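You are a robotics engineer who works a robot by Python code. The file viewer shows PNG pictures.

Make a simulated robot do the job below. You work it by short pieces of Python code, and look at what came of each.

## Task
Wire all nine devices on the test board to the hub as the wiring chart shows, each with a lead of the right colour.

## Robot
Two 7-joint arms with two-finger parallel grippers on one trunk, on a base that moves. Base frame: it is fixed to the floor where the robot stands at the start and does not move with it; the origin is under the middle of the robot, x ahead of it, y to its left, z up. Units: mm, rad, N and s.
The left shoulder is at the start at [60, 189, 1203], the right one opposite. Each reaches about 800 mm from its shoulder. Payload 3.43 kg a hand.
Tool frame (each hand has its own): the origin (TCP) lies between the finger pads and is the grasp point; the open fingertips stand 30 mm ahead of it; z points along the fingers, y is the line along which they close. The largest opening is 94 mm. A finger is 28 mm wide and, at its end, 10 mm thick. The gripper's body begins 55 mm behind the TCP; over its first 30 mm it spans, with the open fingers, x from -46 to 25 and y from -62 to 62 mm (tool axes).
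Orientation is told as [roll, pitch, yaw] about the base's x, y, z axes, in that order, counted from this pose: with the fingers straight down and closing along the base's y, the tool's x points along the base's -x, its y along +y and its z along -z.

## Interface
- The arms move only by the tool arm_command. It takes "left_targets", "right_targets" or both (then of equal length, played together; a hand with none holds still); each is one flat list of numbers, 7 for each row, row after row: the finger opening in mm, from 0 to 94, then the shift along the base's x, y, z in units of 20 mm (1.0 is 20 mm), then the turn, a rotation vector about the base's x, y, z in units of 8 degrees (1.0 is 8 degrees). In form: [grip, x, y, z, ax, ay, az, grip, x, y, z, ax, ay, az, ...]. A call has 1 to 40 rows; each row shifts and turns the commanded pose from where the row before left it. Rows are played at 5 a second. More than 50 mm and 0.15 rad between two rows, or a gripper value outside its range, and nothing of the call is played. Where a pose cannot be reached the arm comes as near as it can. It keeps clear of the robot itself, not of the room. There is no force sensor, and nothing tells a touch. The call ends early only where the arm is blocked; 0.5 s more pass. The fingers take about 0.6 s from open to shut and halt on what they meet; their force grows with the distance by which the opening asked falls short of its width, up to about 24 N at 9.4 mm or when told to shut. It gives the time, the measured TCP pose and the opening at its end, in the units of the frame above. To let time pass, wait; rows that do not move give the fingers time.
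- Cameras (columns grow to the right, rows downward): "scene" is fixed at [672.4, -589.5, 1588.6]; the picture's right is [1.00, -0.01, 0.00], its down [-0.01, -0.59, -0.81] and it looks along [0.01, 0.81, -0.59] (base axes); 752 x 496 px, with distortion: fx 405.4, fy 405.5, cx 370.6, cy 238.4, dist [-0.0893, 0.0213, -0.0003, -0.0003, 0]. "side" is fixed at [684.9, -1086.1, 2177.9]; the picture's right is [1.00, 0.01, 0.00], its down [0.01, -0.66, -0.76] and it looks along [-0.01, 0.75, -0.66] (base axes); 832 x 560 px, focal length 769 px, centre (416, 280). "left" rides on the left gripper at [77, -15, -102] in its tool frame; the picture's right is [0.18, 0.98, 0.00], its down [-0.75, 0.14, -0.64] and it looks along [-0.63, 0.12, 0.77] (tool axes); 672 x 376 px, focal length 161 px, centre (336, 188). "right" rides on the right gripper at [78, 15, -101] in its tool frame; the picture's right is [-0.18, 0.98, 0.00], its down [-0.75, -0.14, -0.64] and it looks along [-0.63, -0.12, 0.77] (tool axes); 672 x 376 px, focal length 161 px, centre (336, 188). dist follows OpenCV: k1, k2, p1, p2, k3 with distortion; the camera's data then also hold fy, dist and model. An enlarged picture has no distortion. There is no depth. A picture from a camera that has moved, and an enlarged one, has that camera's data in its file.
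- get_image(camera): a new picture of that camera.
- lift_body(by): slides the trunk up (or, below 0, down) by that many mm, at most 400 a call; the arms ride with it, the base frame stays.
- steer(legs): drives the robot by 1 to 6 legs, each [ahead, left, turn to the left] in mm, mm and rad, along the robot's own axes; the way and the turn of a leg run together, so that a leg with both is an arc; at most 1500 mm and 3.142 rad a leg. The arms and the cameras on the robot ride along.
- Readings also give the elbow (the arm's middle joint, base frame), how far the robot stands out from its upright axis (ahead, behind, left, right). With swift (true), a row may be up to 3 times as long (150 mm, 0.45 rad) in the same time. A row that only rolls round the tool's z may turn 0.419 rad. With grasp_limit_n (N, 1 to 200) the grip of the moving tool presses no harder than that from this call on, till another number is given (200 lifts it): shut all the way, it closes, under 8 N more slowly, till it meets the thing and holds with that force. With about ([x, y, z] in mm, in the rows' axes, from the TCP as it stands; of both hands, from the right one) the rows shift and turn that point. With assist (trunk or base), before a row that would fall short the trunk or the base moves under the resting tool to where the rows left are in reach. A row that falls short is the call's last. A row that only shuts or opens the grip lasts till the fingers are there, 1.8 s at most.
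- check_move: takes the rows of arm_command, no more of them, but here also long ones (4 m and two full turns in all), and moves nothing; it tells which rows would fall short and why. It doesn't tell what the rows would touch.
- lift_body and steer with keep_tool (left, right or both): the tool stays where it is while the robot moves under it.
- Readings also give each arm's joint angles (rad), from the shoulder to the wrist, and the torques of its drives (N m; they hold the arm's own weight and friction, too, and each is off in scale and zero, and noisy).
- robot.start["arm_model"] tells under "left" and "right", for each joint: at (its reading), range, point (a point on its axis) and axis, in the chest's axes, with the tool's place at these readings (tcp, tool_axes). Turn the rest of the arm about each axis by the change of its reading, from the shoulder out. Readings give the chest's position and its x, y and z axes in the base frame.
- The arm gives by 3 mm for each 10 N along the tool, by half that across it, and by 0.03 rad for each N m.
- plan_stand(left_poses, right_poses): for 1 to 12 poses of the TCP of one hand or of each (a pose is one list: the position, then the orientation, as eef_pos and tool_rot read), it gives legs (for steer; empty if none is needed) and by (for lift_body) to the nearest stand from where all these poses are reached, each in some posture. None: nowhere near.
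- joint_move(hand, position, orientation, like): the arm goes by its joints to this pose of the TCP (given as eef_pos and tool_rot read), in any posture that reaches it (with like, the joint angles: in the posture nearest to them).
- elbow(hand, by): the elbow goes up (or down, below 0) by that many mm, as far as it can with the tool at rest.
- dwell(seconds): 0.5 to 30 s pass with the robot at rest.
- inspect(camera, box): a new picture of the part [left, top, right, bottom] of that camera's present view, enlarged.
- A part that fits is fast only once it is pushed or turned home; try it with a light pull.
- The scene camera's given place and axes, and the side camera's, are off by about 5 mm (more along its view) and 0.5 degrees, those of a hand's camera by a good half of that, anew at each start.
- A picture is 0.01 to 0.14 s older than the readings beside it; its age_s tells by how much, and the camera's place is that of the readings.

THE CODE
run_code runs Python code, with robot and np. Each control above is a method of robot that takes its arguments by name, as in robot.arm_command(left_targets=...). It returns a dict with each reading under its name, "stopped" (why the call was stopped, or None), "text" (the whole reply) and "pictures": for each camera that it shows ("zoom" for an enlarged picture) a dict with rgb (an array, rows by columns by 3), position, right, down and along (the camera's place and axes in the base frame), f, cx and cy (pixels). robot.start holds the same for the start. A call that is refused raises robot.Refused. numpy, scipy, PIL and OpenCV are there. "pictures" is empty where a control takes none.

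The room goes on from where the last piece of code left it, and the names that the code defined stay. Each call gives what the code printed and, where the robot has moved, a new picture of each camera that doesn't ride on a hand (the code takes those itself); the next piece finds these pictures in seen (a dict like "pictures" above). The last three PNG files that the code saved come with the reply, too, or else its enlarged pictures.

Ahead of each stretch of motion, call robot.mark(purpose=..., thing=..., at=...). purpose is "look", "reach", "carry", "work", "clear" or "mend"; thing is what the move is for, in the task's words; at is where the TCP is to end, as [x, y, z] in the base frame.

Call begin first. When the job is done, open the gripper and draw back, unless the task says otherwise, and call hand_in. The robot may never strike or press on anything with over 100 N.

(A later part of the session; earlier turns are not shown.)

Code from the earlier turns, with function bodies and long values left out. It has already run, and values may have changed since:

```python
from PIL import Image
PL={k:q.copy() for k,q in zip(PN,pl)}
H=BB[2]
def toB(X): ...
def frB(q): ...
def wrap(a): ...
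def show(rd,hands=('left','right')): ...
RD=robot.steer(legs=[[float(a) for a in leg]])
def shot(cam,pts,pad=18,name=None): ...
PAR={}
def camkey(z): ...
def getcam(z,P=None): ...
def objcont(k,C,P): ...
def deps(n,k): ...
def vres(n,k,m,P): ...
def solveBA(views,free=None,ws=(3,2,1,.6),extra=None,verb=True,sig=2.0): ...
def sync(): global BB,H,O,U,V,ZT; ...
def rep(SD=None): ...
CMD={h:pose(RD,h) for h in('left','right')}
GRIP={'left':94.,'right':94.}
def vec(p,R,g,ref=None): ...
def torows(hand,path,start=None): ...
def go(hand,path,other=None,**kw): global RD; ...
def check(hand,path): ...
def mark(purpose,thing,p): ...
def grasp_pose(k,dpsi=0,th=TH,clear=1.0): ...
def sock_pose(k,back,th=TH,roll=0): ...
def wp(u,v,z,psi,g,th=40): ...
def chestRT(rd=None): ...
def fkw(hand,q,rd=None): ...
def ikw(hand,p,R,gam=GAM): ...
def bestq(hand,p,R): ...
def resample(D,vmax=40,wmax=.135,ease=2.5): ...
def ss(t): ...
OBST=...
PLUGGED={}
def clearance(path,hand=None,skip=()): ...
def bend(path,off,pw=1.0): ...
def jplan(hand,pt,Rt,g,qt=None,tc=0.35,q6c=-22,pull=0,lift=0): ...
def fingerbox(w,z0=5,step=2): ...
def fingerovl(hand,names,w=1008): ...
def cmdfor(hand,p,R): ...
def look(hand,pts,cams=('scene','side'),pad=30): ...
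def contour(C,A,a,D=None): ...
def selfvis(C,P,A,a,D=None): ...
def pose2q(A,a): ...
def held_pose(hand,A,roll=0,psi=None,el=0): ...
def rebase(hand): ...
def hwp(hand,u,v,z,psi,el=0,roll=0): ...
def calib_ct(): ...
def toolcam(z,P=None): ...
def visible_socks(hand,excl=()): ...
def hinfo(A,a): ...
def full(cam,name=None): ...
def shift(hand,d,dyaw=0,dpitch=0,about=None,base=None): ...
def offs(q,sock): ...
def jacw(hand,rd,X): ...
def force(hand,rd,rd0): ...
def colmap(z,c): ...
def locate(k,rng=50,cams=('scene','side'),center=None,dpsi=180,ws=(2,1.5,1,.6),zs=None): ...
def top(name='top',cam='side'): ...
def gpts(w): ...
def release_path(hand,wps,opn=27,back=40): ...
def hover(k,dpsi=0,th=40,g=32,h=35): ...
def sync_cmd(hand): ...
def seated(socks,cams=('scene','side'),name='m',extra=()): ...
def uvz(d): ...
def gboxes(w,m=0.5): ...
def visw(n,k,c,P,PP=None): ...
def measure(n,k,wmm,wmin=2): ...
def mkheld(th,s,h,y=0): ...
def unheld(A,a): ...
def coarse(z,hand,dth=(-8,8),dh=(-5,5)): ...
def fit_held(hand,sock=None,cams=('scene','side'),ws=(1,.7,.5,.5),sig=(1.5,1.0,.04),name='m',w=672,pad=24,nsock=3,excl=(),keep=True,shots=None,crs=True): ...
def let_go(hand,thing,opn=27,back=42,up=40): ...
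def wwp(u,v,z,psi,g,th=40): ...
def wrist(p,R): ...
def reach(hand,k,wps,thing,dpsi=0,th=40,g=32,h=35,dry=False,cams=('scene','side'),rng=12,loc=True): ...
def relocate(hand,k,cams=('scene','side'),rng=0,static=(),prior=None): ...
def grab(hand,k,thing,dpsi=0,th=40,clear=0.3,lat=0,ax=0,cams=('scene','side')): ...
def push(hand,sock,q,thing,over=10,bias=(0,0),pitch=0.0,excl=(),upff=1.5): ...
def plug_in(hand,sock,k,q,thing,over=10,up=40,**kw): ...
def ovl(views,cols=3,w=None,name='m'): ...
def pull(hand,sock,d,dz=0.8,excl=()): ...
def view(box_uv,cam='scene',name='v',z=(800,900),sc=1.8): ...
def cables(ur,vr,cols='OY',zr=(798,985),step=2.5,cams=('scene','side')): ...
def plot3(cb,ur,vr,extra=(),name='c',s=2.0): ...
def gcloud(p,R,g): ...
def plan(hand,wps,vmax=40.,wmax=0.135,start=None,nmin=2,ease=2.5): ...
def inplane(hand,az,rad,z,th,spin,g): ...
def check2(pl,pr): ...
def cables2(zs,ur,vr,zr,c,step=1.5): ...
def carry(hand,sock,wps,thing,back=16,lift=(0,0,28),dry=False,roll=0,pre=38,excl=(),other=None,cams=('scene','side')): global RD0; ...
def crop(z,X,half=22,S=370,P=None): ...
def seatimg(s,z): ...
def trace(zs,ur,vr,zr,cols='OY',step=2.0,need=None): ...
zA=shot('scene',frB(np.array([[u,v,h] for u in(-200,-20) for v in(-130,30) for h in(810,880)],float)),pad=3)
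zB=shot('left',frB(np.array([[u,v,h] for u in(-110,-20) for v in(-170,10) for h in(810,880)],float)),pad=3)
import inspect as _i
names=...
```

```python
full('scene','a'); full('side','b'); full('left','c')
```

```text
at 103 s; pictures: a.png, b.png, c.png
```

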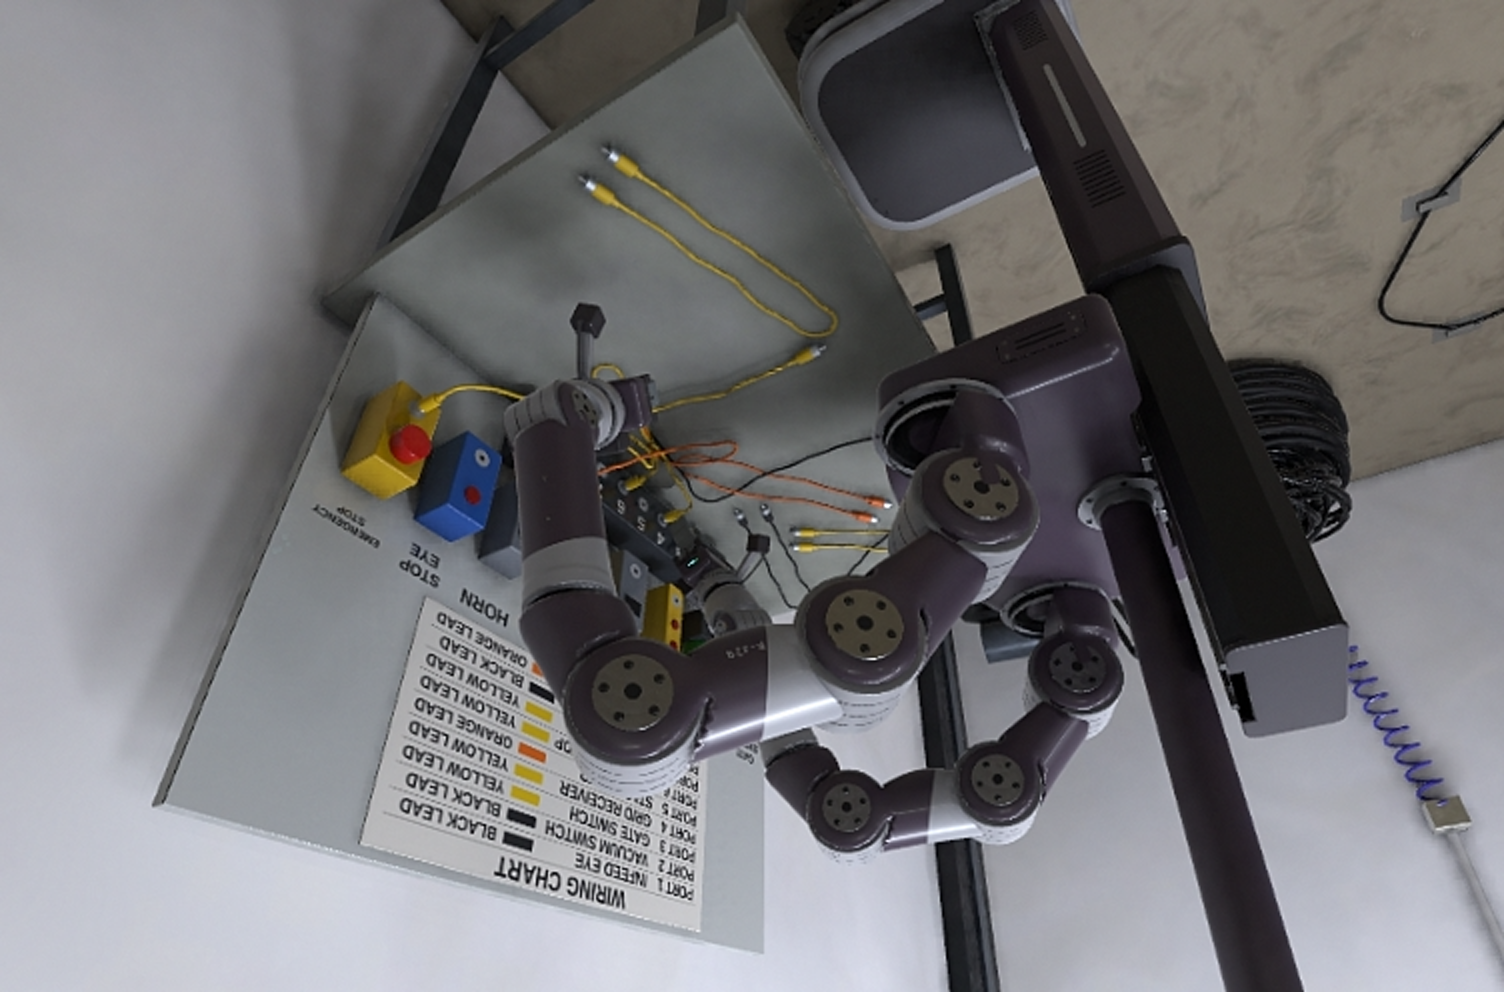

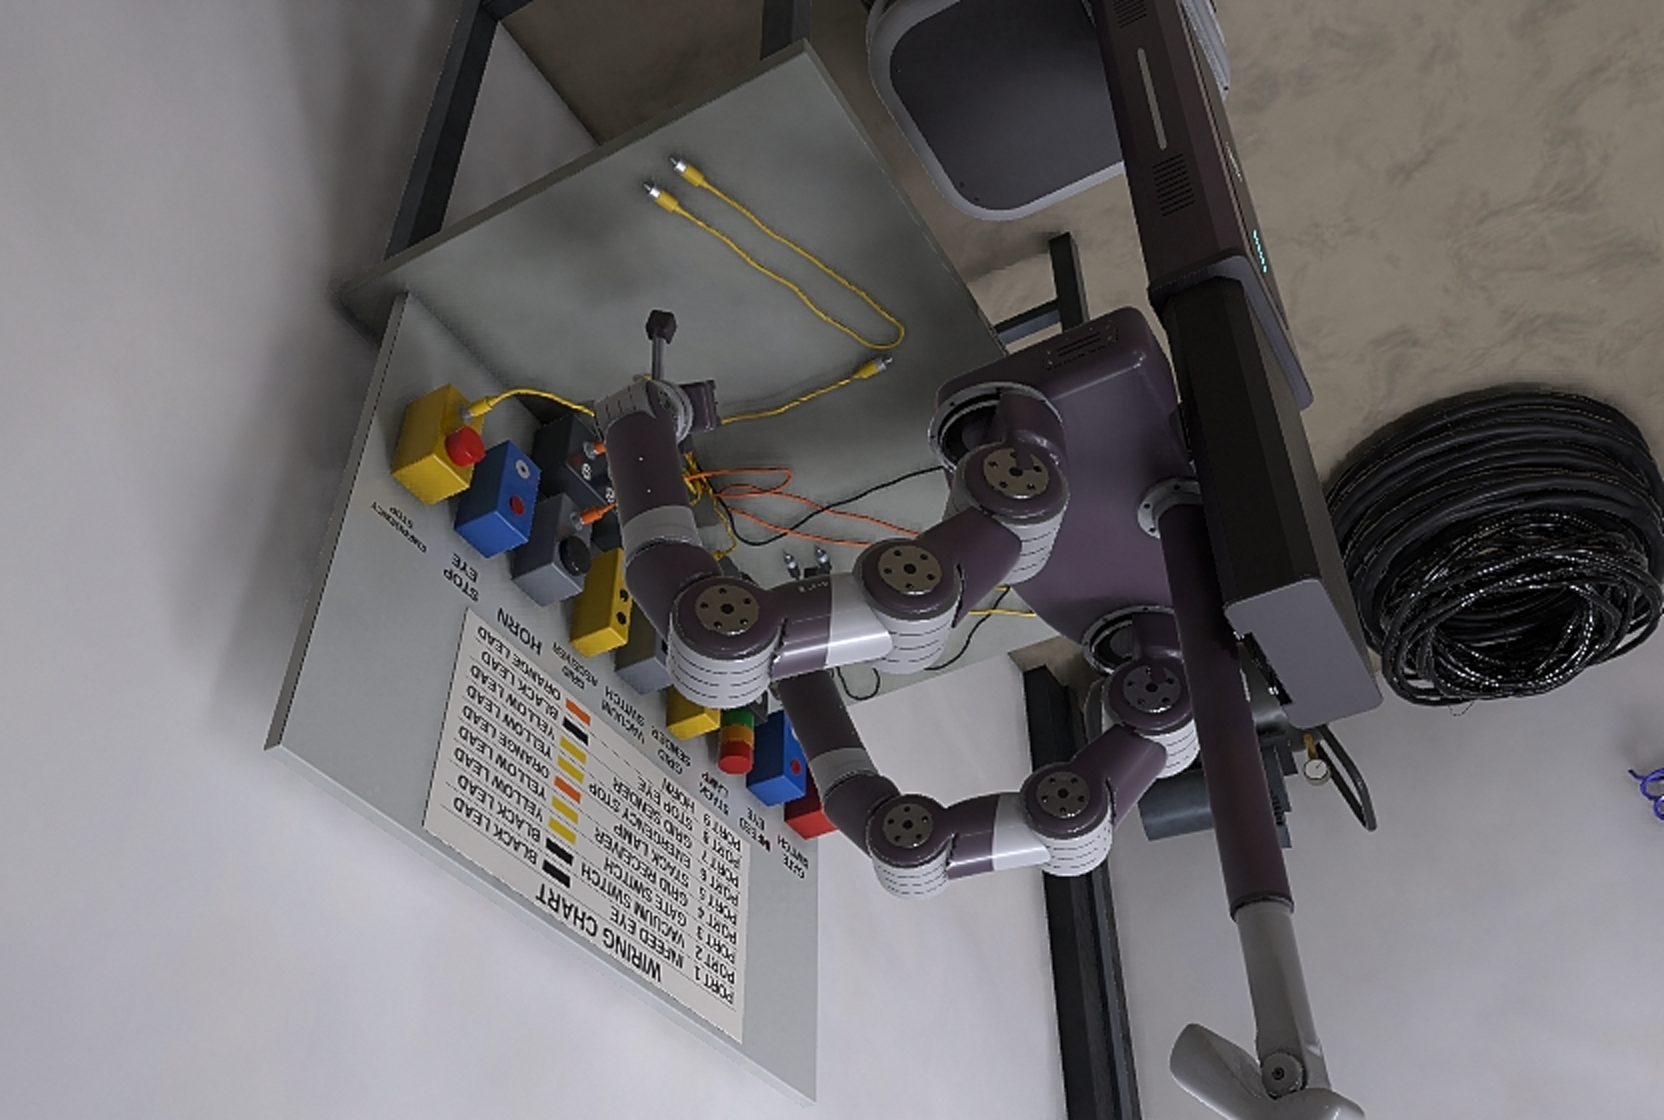

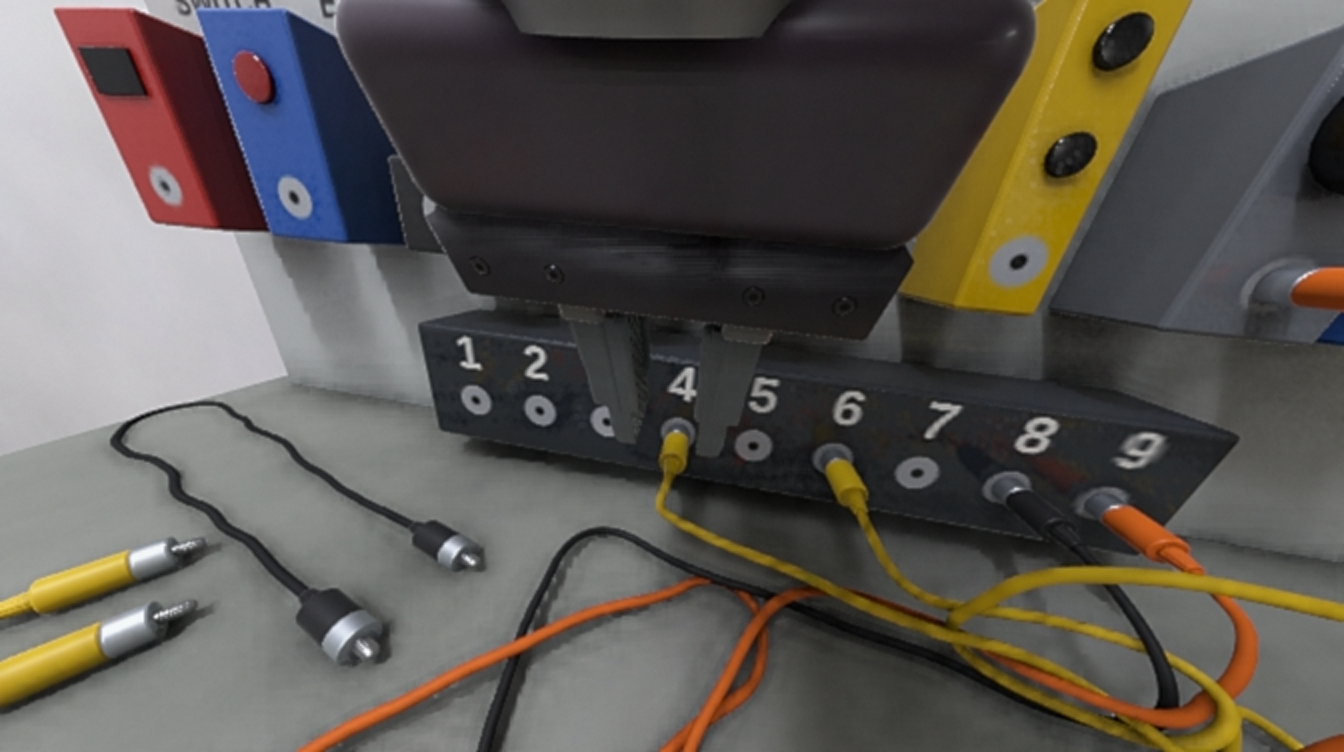

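```python
full('right','a')
zl=robot.inspect(camera='left',box=[400,230,672,376])['pictures']['zoom']
Image.fromarray(zl['rgb']).resize((1400,int(1400*zl['rgb'].shape[0]/zl['rgb'].shape[1])),Image.LANCZOS).save('b.png')
view(((-330,10),(-330,60)),cam='scene',name='c',sc=1.8)
```

```text
at 103 s; pictures: a.png, b.png, c.png
```

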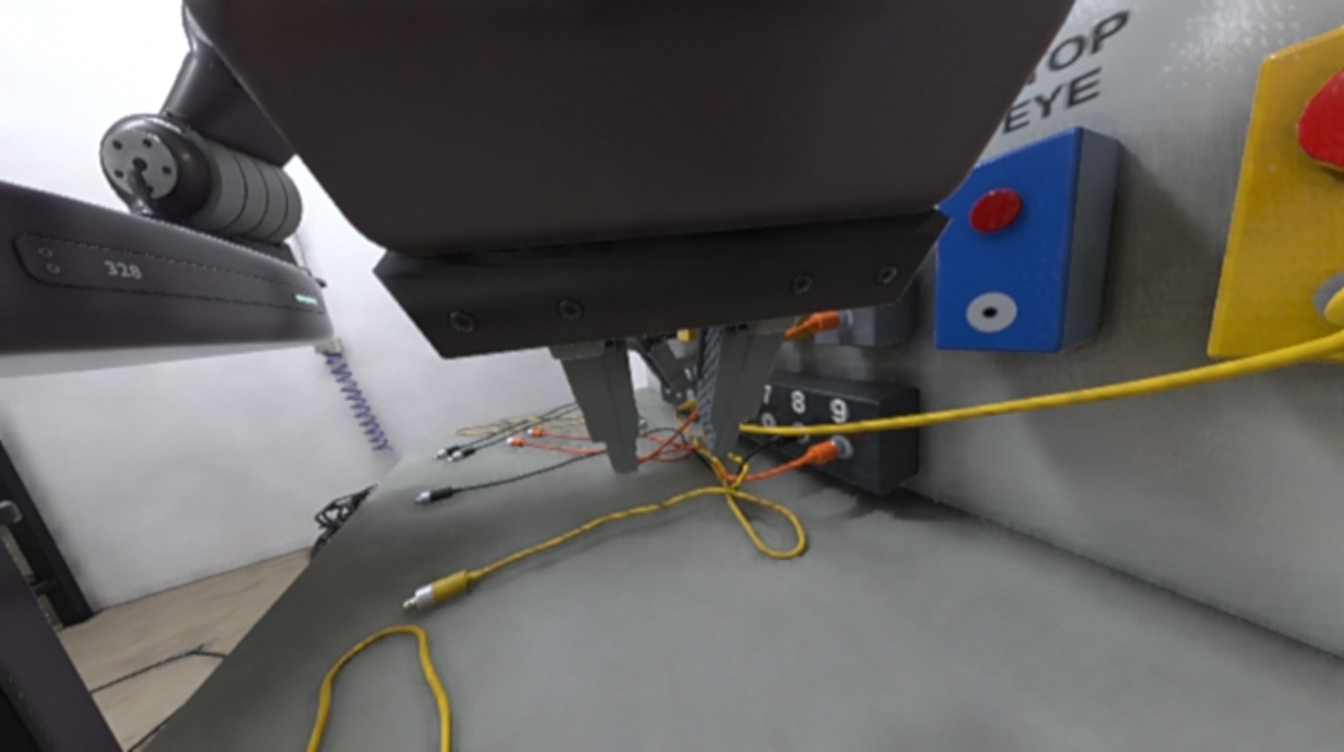

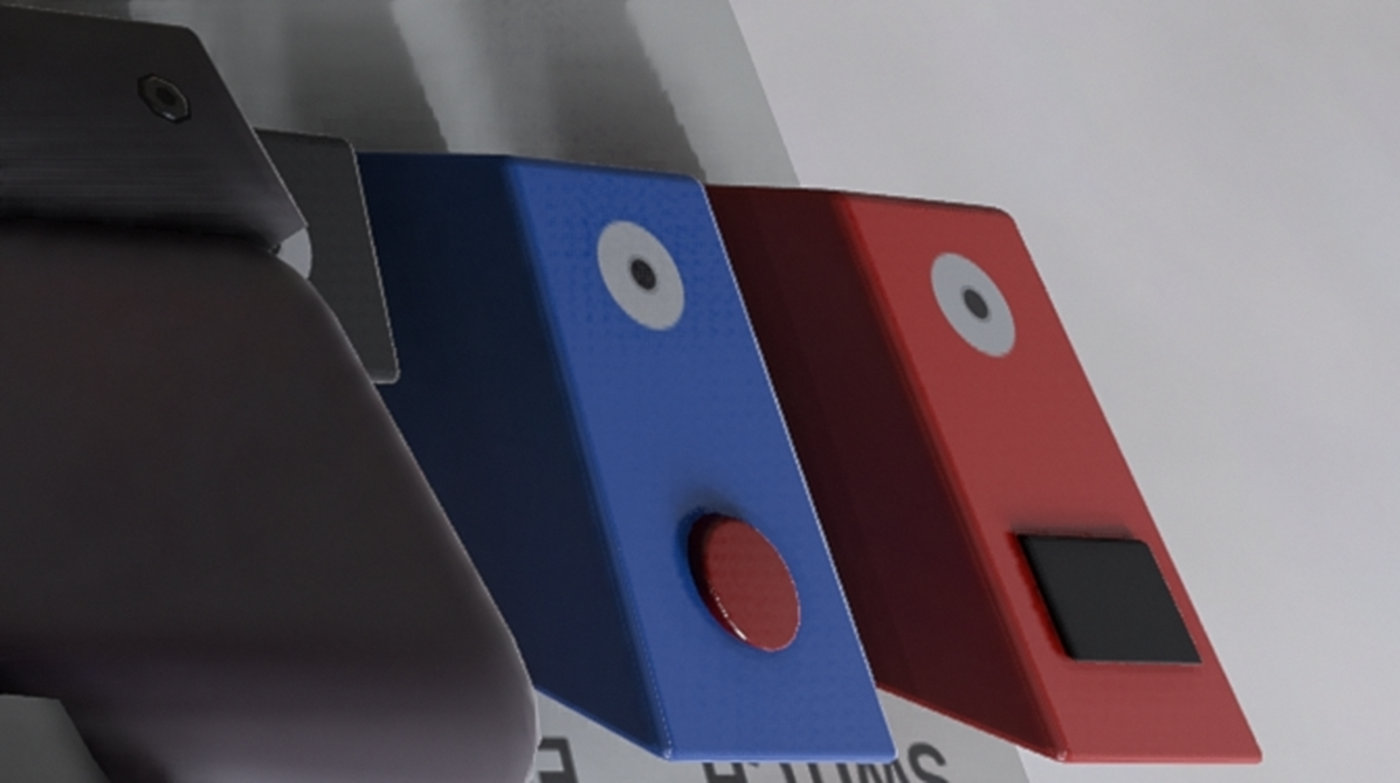

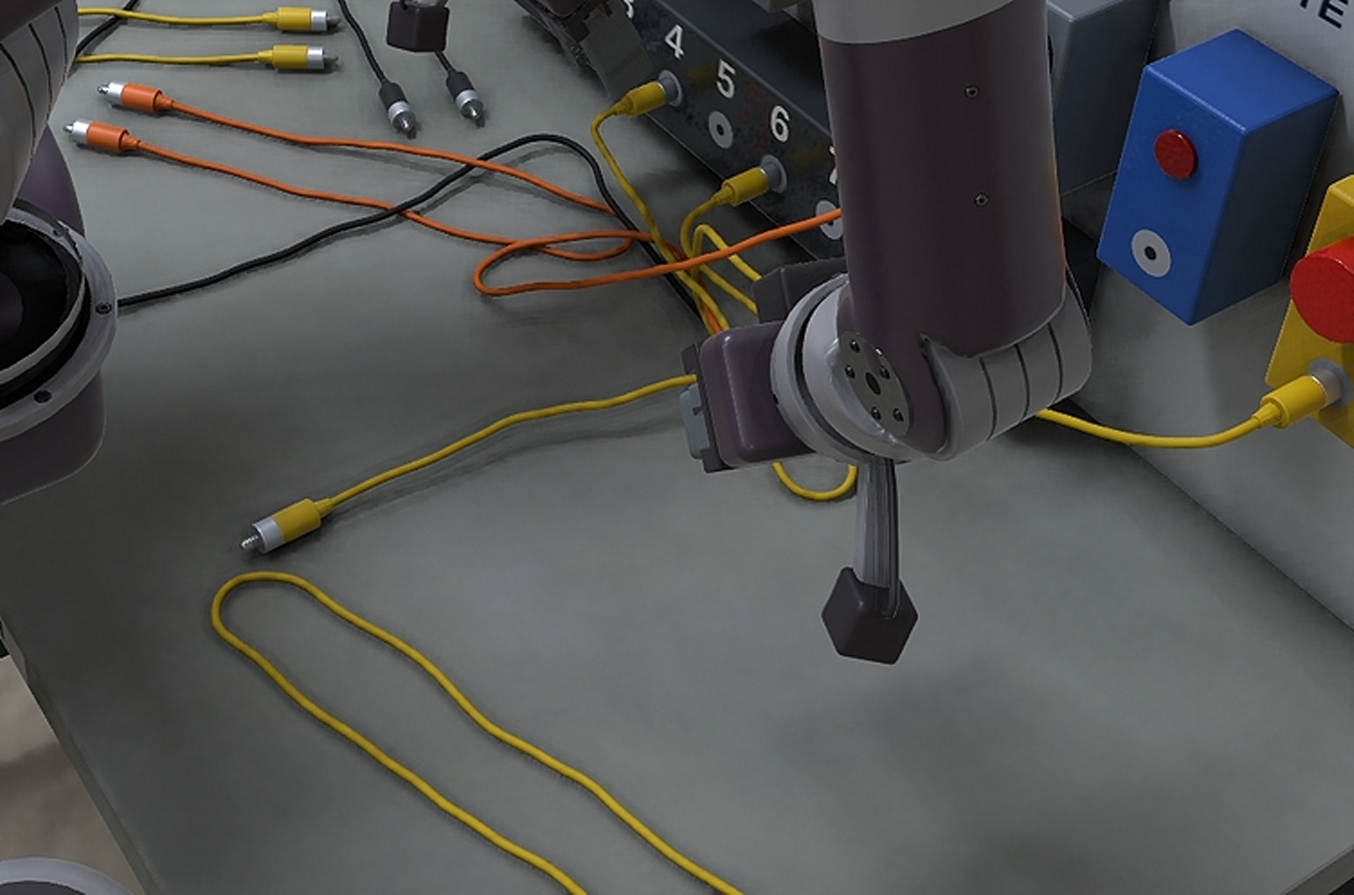

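```python
zl=robot.inspect(camera='left',box=[0,0,330,160])['pictures']['zoom']
def savez(z,name,flip=True,W=1400):
    im=Image.fromarray(z['rgb'])
    if flip: im=im.rotate(180)
    im.resize((W,int(W*z['rgb'].shape[0]/z['rgb'].shape[1])),Image.LANCZOS).save(name+'.png')
savez(zl,'a')
zr=robot.inspect(camera='right',box=[230,85,400,190])['pictures']['zoom']
savez(zr,'b')
zs_=robot.inspect(camera='side',box=[425,280,520,360])['pictures']['zoom']
savez(zs_,'c',flip=False,W=1100)
print(zl['rgb'].shape,zr['rgb'].shape,zs_['rgb'].shape)
```

```text
(376, 672, 3) (376, 672, 3) (560, 832, 3)
at 103 s; pictures: a.png, b.png, c.png
```

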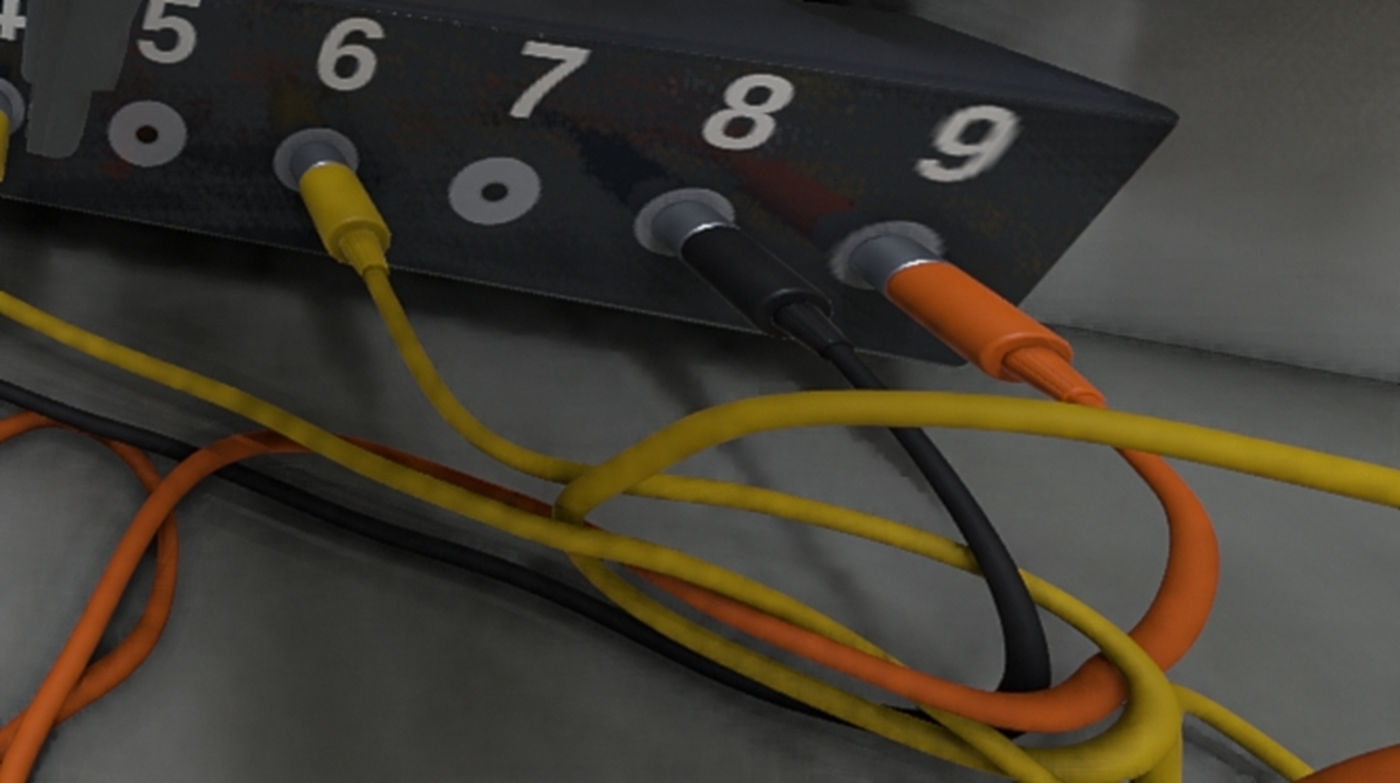

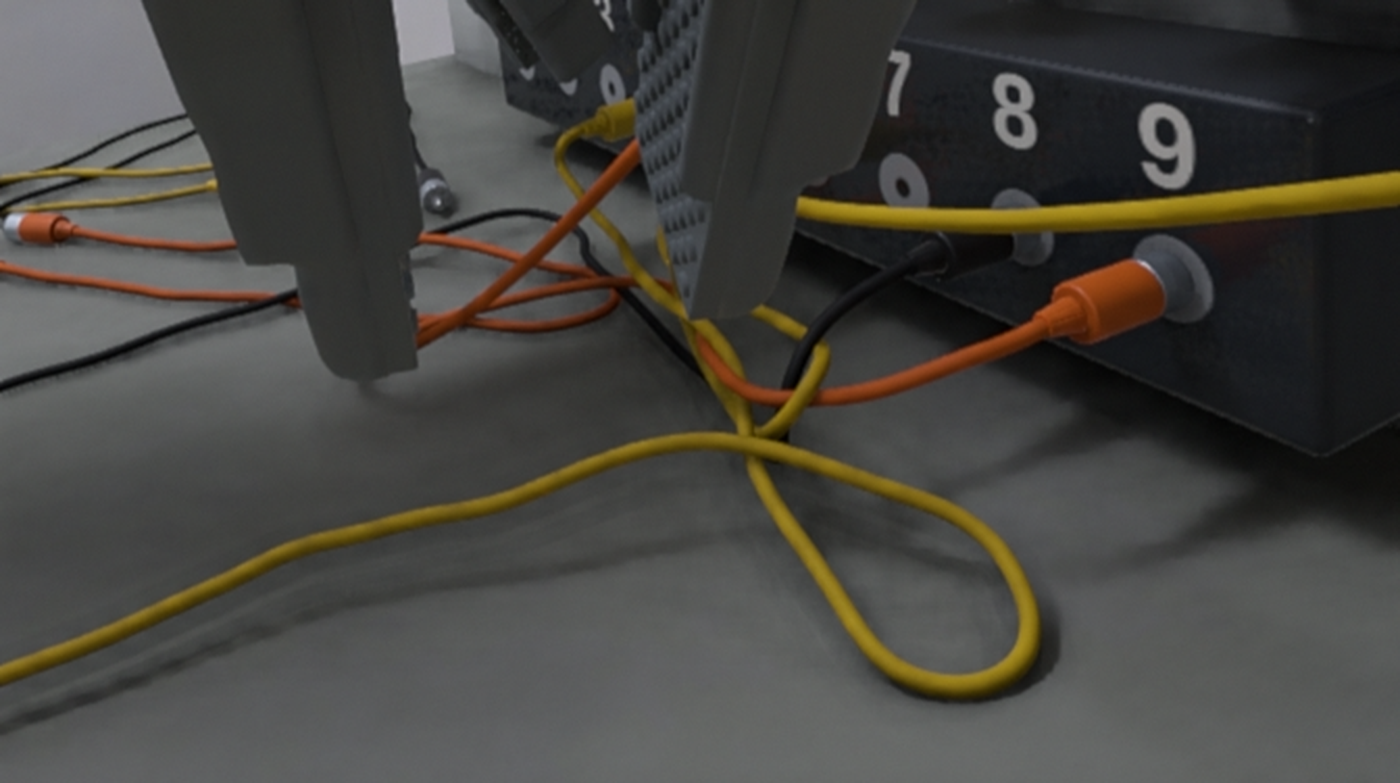

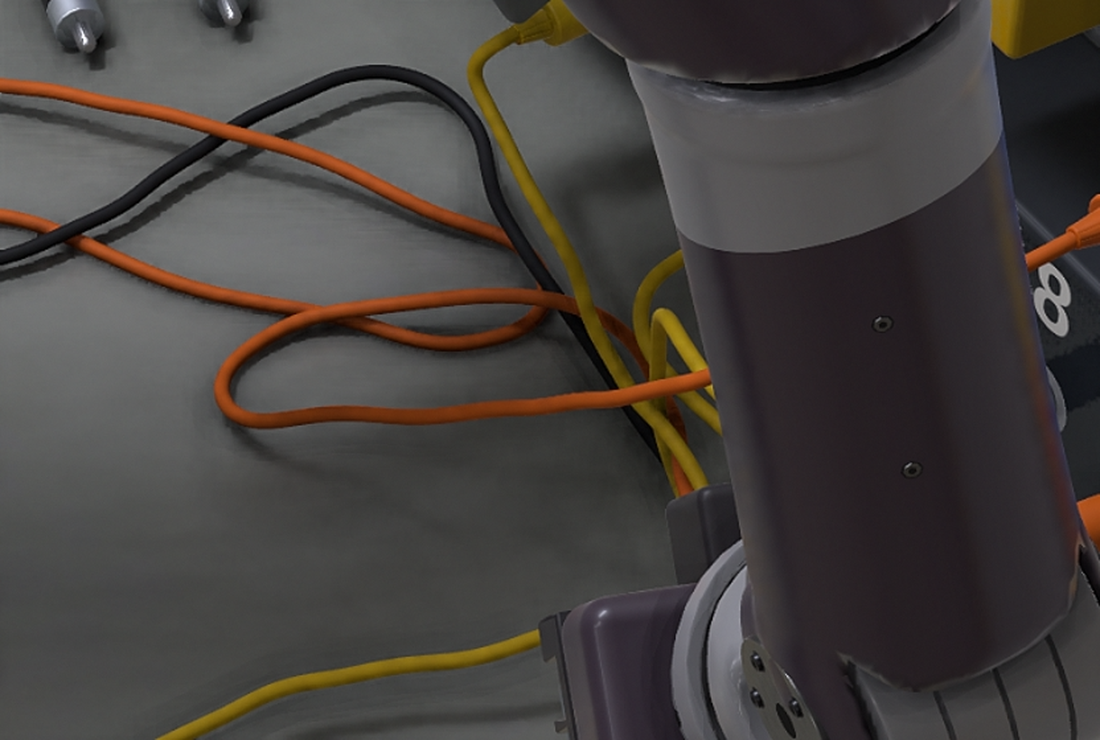

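```python
locate('Y2a',rng=12,dpsi=20); locate('Y4b',rng=12,dpsi=20)
for k in ('Y2a','Y4b'): print(k,np.round(toB(PAR[k][:3]),1),np.degrees(wrap(PAR[k][3]-H)).round(1))
print(CMD, GRIP)
for hand,k,th in (('left','Y2a',32),('right','Y4b',30),('right','Y4b',28)):
    hv=hover(k,0,th,30)
    print(hv)
    print(hand,k,np.round(toB(hv[0]),0),'wrist',np.round(wrist(hv[0],hv[1])),bestq(hand,hv[0],hv[1]))
print([np.round(wrist(*CMD[h][:2])) for h in ('left','right')])
```

```text
fit: 
Y2a score 19.4 [-357.  -100.9  805.4] [-176.9    0.3] moved 0.1
fit: 
Y4b score 19.9 [-257.3 -438.3  805.4] [-73.    0.2] moved 0.1
Y2a [-357.  -100.9  805.4] -176.9
Y4b [-257.3 -438.3  805.4] -73.0
{'left': (array([782.9  , 403.78 , 912.688]), array([[-0.755, -0.517,  0.404],
       [-0.455,  0.856,  0.244],
       [-0.472,  0.   , -0.882]])), 'right': (array([822.911,  51.418, 962.961]), array([[ 0.17 , -0.975, -0.143],
       [-0.747, -0.222,  0.627],
       [-0.643,  0.   , -0.766]]))} {'left': 27.0, 'right': 30.0}
(array([627.88 , 140.099, 866.693]), array([[ 0.703,  0.56 , -0.439],
       [ 0.475, -0.829, -0.297],
       [-0.53 ,  0.   , -0.848]]), 30)
left Y2a [-326.  -99.  867.] wrist [-217.  -93. 1041.] [-0.748  1.151  0.036  1.675 -2.567 -0.775  0.285]
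(array([838.033, -95.425, 866.813]), array([[-0.643,  0.67 ,  0.371],
       [ 0.58 ,  0.742, -0.335],
       [-0.5  ,  0.   , -0.866]]), 30)
right Y4b [-266. -409.  867.] wrist [-296. -311. 1044.] [ 0.497  0.573  0.874  1.799  0.667 -0.604  0.132]
(array([838.713, -96.038, 866.894]), array([[-0.656,  0.67 ,  0.349],
       [ 0.592,  0.742, -0.315],
       [-0.469, -0.   , -0.883]]), 30)
right Y4b [-266. -410.  867.] wrist [-294. -318. 1048.] [ 0.516  0.541  0.904  1.767  0.676 -0.543  0.095]
[array([-154.,   47., 1093.]), array([-245., -401., 1120.])]
at 103 s; pictures: 474_zoom.png, 475_zoom.png, 476_zoom.png
```

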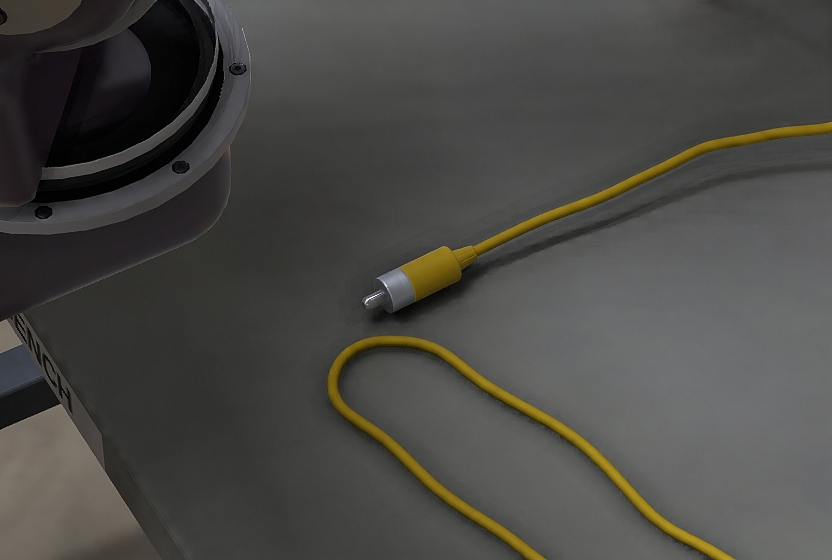

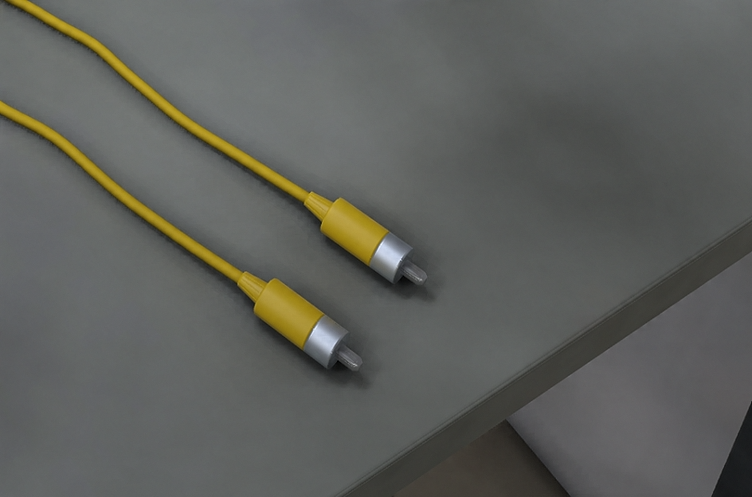

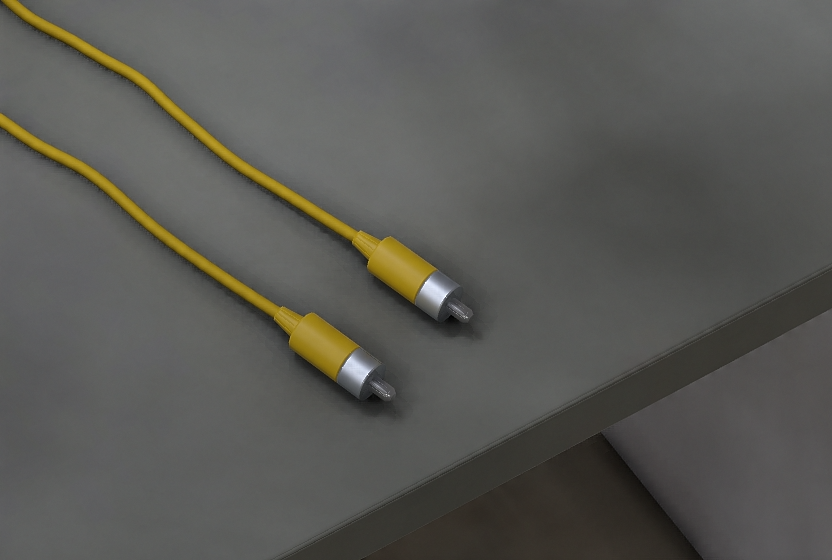

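```python
def jrep(hand,path,step=2):
    for i in list(range(0,len(path),step))+[len(path)-1]:
        p,R,g=path[i][:3]
        q=bestq(hand,p,R)
        cp=p+R@np.array([77,-15 if hand=='left' else 15,-102])
        print(i,'tcp',np.round(toB(p)),'wr',np.round(wrist(p,R)),'cam',np.round(toB(cp)),None if q is None else np.round(np.degrees(q)))
wl=[wwp(-205,45,1110,-35,30,36),wwp(-225,10,1115,-100,30,36),wwp(-222,-55,1090,-155,30,33),hover('Y2a',0,32,30)]
pl_=plan('left',wl)
wr=[wwp(-310,-385,1110,15,30,36),hover('Y4b',0,30,30)]
pr_=plan('right',wr)
print(len(pl_),len(pr_))
jrep('left',pl_); jrep('right',pr_)
print(clearance(pl_,'left'),clearance(pr_,'right'))
import dis
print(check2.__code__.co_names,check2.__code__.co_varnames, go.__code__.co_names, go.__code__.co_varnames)
```

```text
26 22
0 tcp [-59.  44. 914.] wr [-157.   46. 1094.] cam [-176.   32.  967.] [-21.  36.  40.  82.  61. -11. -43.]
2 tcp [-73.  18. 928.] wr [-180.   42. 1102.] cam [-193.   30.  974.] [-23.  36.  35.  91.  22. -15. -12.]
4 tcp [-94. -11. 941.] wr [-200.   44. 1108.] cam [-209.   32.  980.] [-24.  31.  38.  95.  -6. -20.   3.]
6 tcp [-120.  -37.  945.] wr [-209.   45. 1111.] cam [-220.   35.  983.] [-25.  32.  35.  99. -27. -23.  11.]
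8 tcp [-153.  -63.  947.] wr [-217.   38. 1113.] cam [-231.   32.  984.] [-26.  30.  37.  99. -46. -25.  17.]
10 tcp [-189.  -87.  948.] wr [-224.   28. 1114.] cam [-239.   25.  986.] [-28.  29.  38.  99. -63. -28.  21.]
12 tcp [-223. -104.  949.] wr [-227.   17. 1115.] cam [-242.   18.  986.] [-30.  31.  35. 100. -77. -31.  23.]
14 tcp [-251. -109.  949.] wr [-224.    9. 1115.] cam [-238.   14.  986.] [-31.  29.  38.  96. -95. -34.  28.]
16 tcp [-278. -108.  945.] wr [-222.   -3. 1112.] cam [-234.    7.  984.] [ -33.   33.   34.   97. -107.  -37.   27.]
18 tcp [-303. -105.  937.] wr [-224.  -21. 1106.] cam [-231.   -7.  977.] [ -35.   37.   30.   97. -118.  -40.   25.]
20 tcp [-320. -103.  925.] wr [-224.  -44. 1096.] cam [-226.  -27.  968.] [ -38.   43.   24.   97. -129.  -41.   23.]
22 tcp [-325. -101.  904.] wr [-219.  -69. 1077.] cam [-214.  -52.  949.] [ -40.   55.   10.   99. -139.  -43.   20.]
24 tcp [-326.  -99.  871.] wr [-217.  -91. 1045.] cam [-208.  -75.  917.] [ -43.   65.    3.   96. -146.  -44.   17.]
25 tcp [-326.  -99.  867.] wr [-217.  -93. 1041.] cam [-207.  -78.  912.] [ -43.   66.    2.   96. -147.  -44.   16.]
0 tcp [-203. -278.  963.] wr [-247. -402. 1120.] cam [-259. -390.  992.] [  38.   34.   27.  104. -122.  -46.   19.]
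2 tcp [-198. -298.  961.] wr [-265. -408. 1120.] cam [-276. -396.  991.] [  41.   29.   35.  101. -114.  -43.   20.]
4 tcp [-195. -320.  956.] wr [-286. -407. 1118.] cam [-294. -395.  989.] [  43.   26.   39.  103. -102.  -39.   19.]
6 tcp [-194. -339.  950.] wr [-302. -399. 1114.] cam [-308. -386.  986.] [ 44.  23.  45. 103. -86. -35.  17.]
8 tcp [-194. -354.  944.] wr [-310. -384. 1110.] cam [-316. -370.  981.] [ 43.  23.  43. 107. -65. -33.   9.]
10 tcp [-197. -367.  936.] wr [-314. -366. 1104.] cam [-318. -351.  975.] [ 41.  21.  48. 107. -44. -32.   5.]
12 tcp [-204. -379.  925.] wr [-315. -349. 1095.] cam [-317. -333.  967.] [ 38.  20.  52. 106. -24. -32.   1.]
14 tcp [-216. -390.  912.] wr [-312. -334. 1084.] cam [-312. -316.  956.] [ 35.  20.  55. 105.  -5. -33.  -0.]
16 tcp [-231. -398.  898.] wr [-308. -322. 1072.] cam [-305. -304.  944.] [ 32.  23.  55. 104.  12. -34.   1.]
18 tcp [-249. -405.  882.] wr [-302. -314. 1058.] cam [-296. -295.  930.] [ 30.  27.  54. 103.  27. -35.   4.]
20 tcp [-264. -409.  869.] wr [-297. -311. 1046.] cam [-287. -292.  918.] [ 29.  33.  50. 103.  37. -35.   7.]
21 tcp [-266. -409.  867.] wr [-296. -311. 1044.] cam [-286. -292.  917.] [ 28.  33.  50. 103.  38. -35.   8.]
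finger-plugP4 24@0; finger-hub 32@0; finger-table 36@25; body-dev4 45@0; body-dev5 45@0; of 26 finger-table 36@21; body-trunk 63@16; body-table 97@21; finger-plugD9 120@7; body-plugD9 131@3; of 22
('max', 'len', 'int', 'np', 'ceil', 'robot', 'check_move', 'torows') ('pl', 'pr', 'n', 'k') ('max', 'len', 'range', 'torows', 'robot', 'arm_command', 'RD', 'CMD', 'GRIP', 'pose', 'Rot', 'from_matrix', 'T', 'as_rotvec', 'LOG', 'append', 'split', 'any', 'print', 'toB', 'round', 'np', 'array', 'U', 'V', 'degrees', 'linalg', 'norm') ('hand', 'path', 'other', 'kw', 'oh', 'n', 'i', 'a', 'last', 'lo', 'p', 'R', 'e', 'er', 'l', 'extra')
at 103 s; pictures: none, as the robot has not moved
```

```python
r_=check2(pl_,pr_)
print(r_ if isinstance(r_,str) else (r_['text'][:400] if r_ else r_))
```

```text
every row is in reach
at 103 s; pictures: scene, side
```

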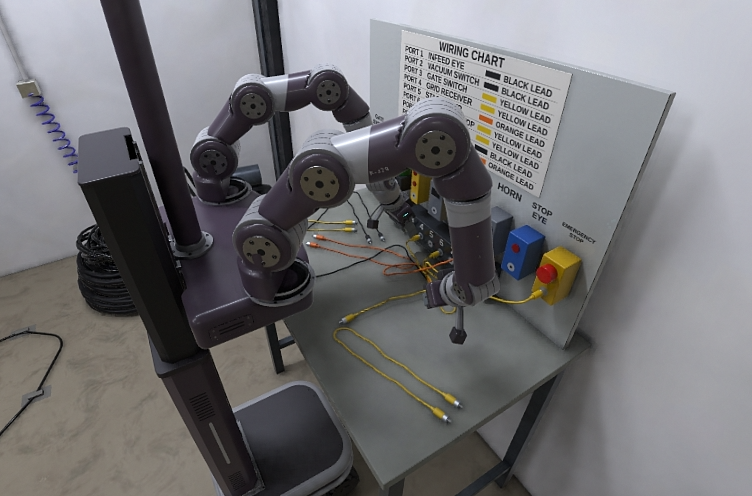

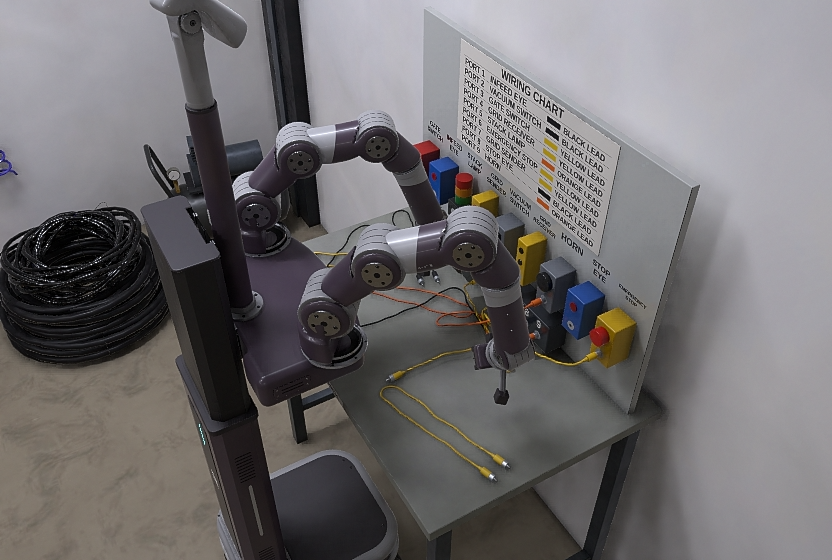

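```python
mark('reach','yellow lead plugs for the grid receiver and port 7',pl_[-1][0])
go('left',pl_,other=pr_)
show(RD)
relocate('left','Y2a')
```

```text
left 26 rows t=109.0 at [-326.4  -99.5  868.6] err [-0.8 -0.4  1.9] rot [-0.1  0.1  0.2] grip 29.8 q [ -43.   53.   27.   80. -149.  -47.   19.] chest 1199  left joints allow a turn about the tool's z of: [3.316, -2.618] right joints allow a turn about the tool's z of: [3.316, -3.142]
t 109.0 stopped None base [352.9, 94.7, 0.542] chest z 1198.6
  left B [-326.4  -99.5  868.6] rpy [   0.   -32.1 -176.7] grip 29.8 q [ -43.   53.   27.   80. -149.  -47.   19.]
  right B [-267.6 -409.7  867.5] rpy [  0.5 -29.8 -73. ] grip 29.9 q [ 29.  36.  45. 107.  35. -36.  10.]
fit: l380/Y2a_282:72,0.4 s381/Y2a_282:66,0.2 d382/Y2a_282:62,0.2
 -> Y2a [-357.  -101.   805.5] [-177.2    0.3] vs before [-0.  -0.1  0.2] cam [-0.6 -0.4  0.5] track [-0.6  1.5  2. ]
at 109 s; pictures: scene, side, m.png
```

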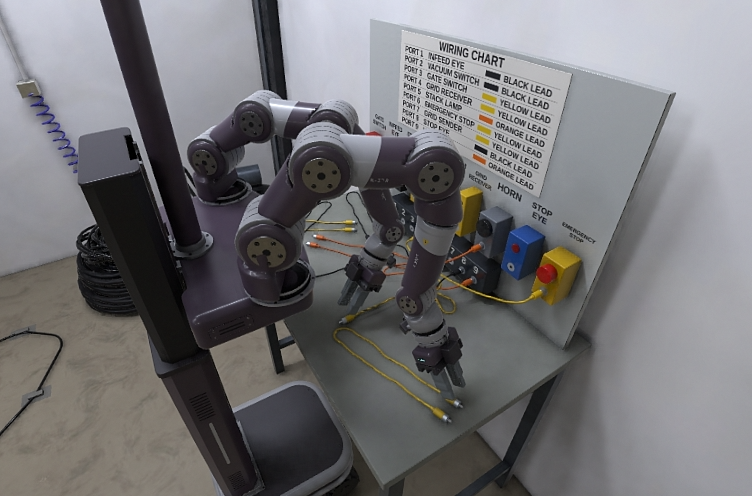

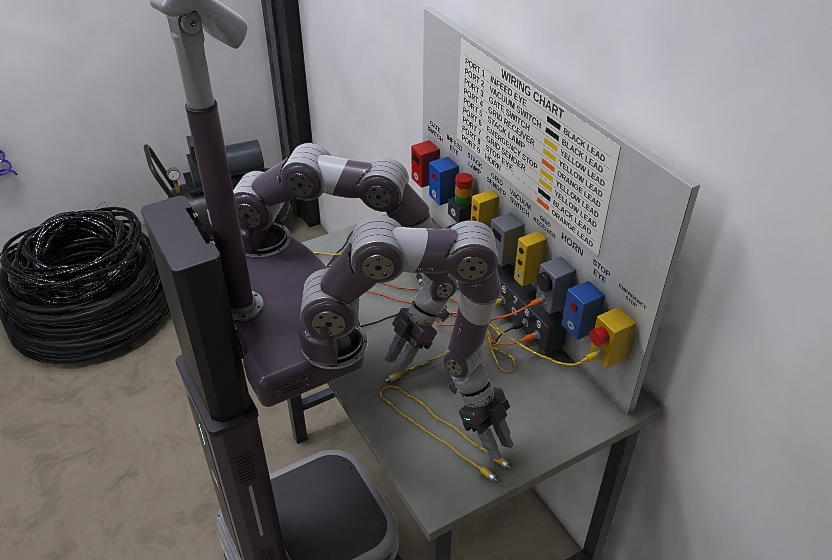

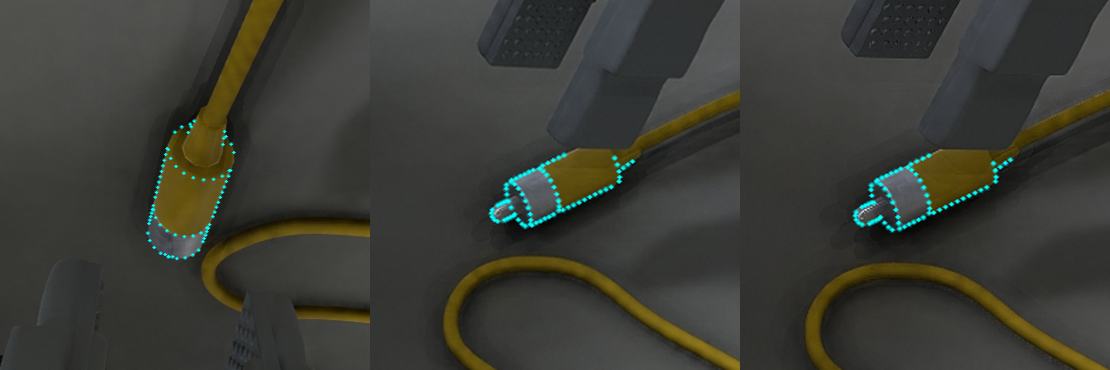

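```python
ok=grab('left','Y2a','yellow lead plug for the grid receiver',th=32,clear=2.5)
print(ok); show(RD)
```

```text
left 5 rows t=110.6 at [-326.1 -102.4  833.7] err [-0.9 -1.5  2.5] rot [-0.2  0.2  0.2] grip 13.9 q [ -43.   60.   27.   75. -148.  -46.   18.] chest 1199  left joints allow a turn about the tool's z of: [3.316, -2.618]
coarse 6.22 theta 30.6 h 2.27
fit: l384/H35:31,0.4 s385/H35:32,0.2 d386/H35:34,0.3
held: theta 31.1 s_tip -15.4 h_tip 2.2 y 0.2 yaw 0.3 | was theta 31.6 s_tip -15.5 h_tip 2.8 y -0.0 yaw 0.0 | sd [0.17 0.52 0.57] [0.4 0.5] cam [0.2 0.2 0.6] [-0.1  0.  -0. ] tool-read [0.3 1.  0.5]
True
t 110.6 stopped None base [352.9, 94.7, 0.542] chest z 1198.6
  left B [-326.1 -102.4  833.7] rpy [   0.2  -32.  -177.2] grip 13.9 q [ -43.   60.   27.   75. -148.  -46.   18.]
  right B [-267.5 -409.8  867.4] rpy [  0.5 -29.8 -73. ] grip 29.9 q [ 29.  36.  45. 107.  35. -36.  10.]
at 111 s; pictures: scene, side, g.png
```

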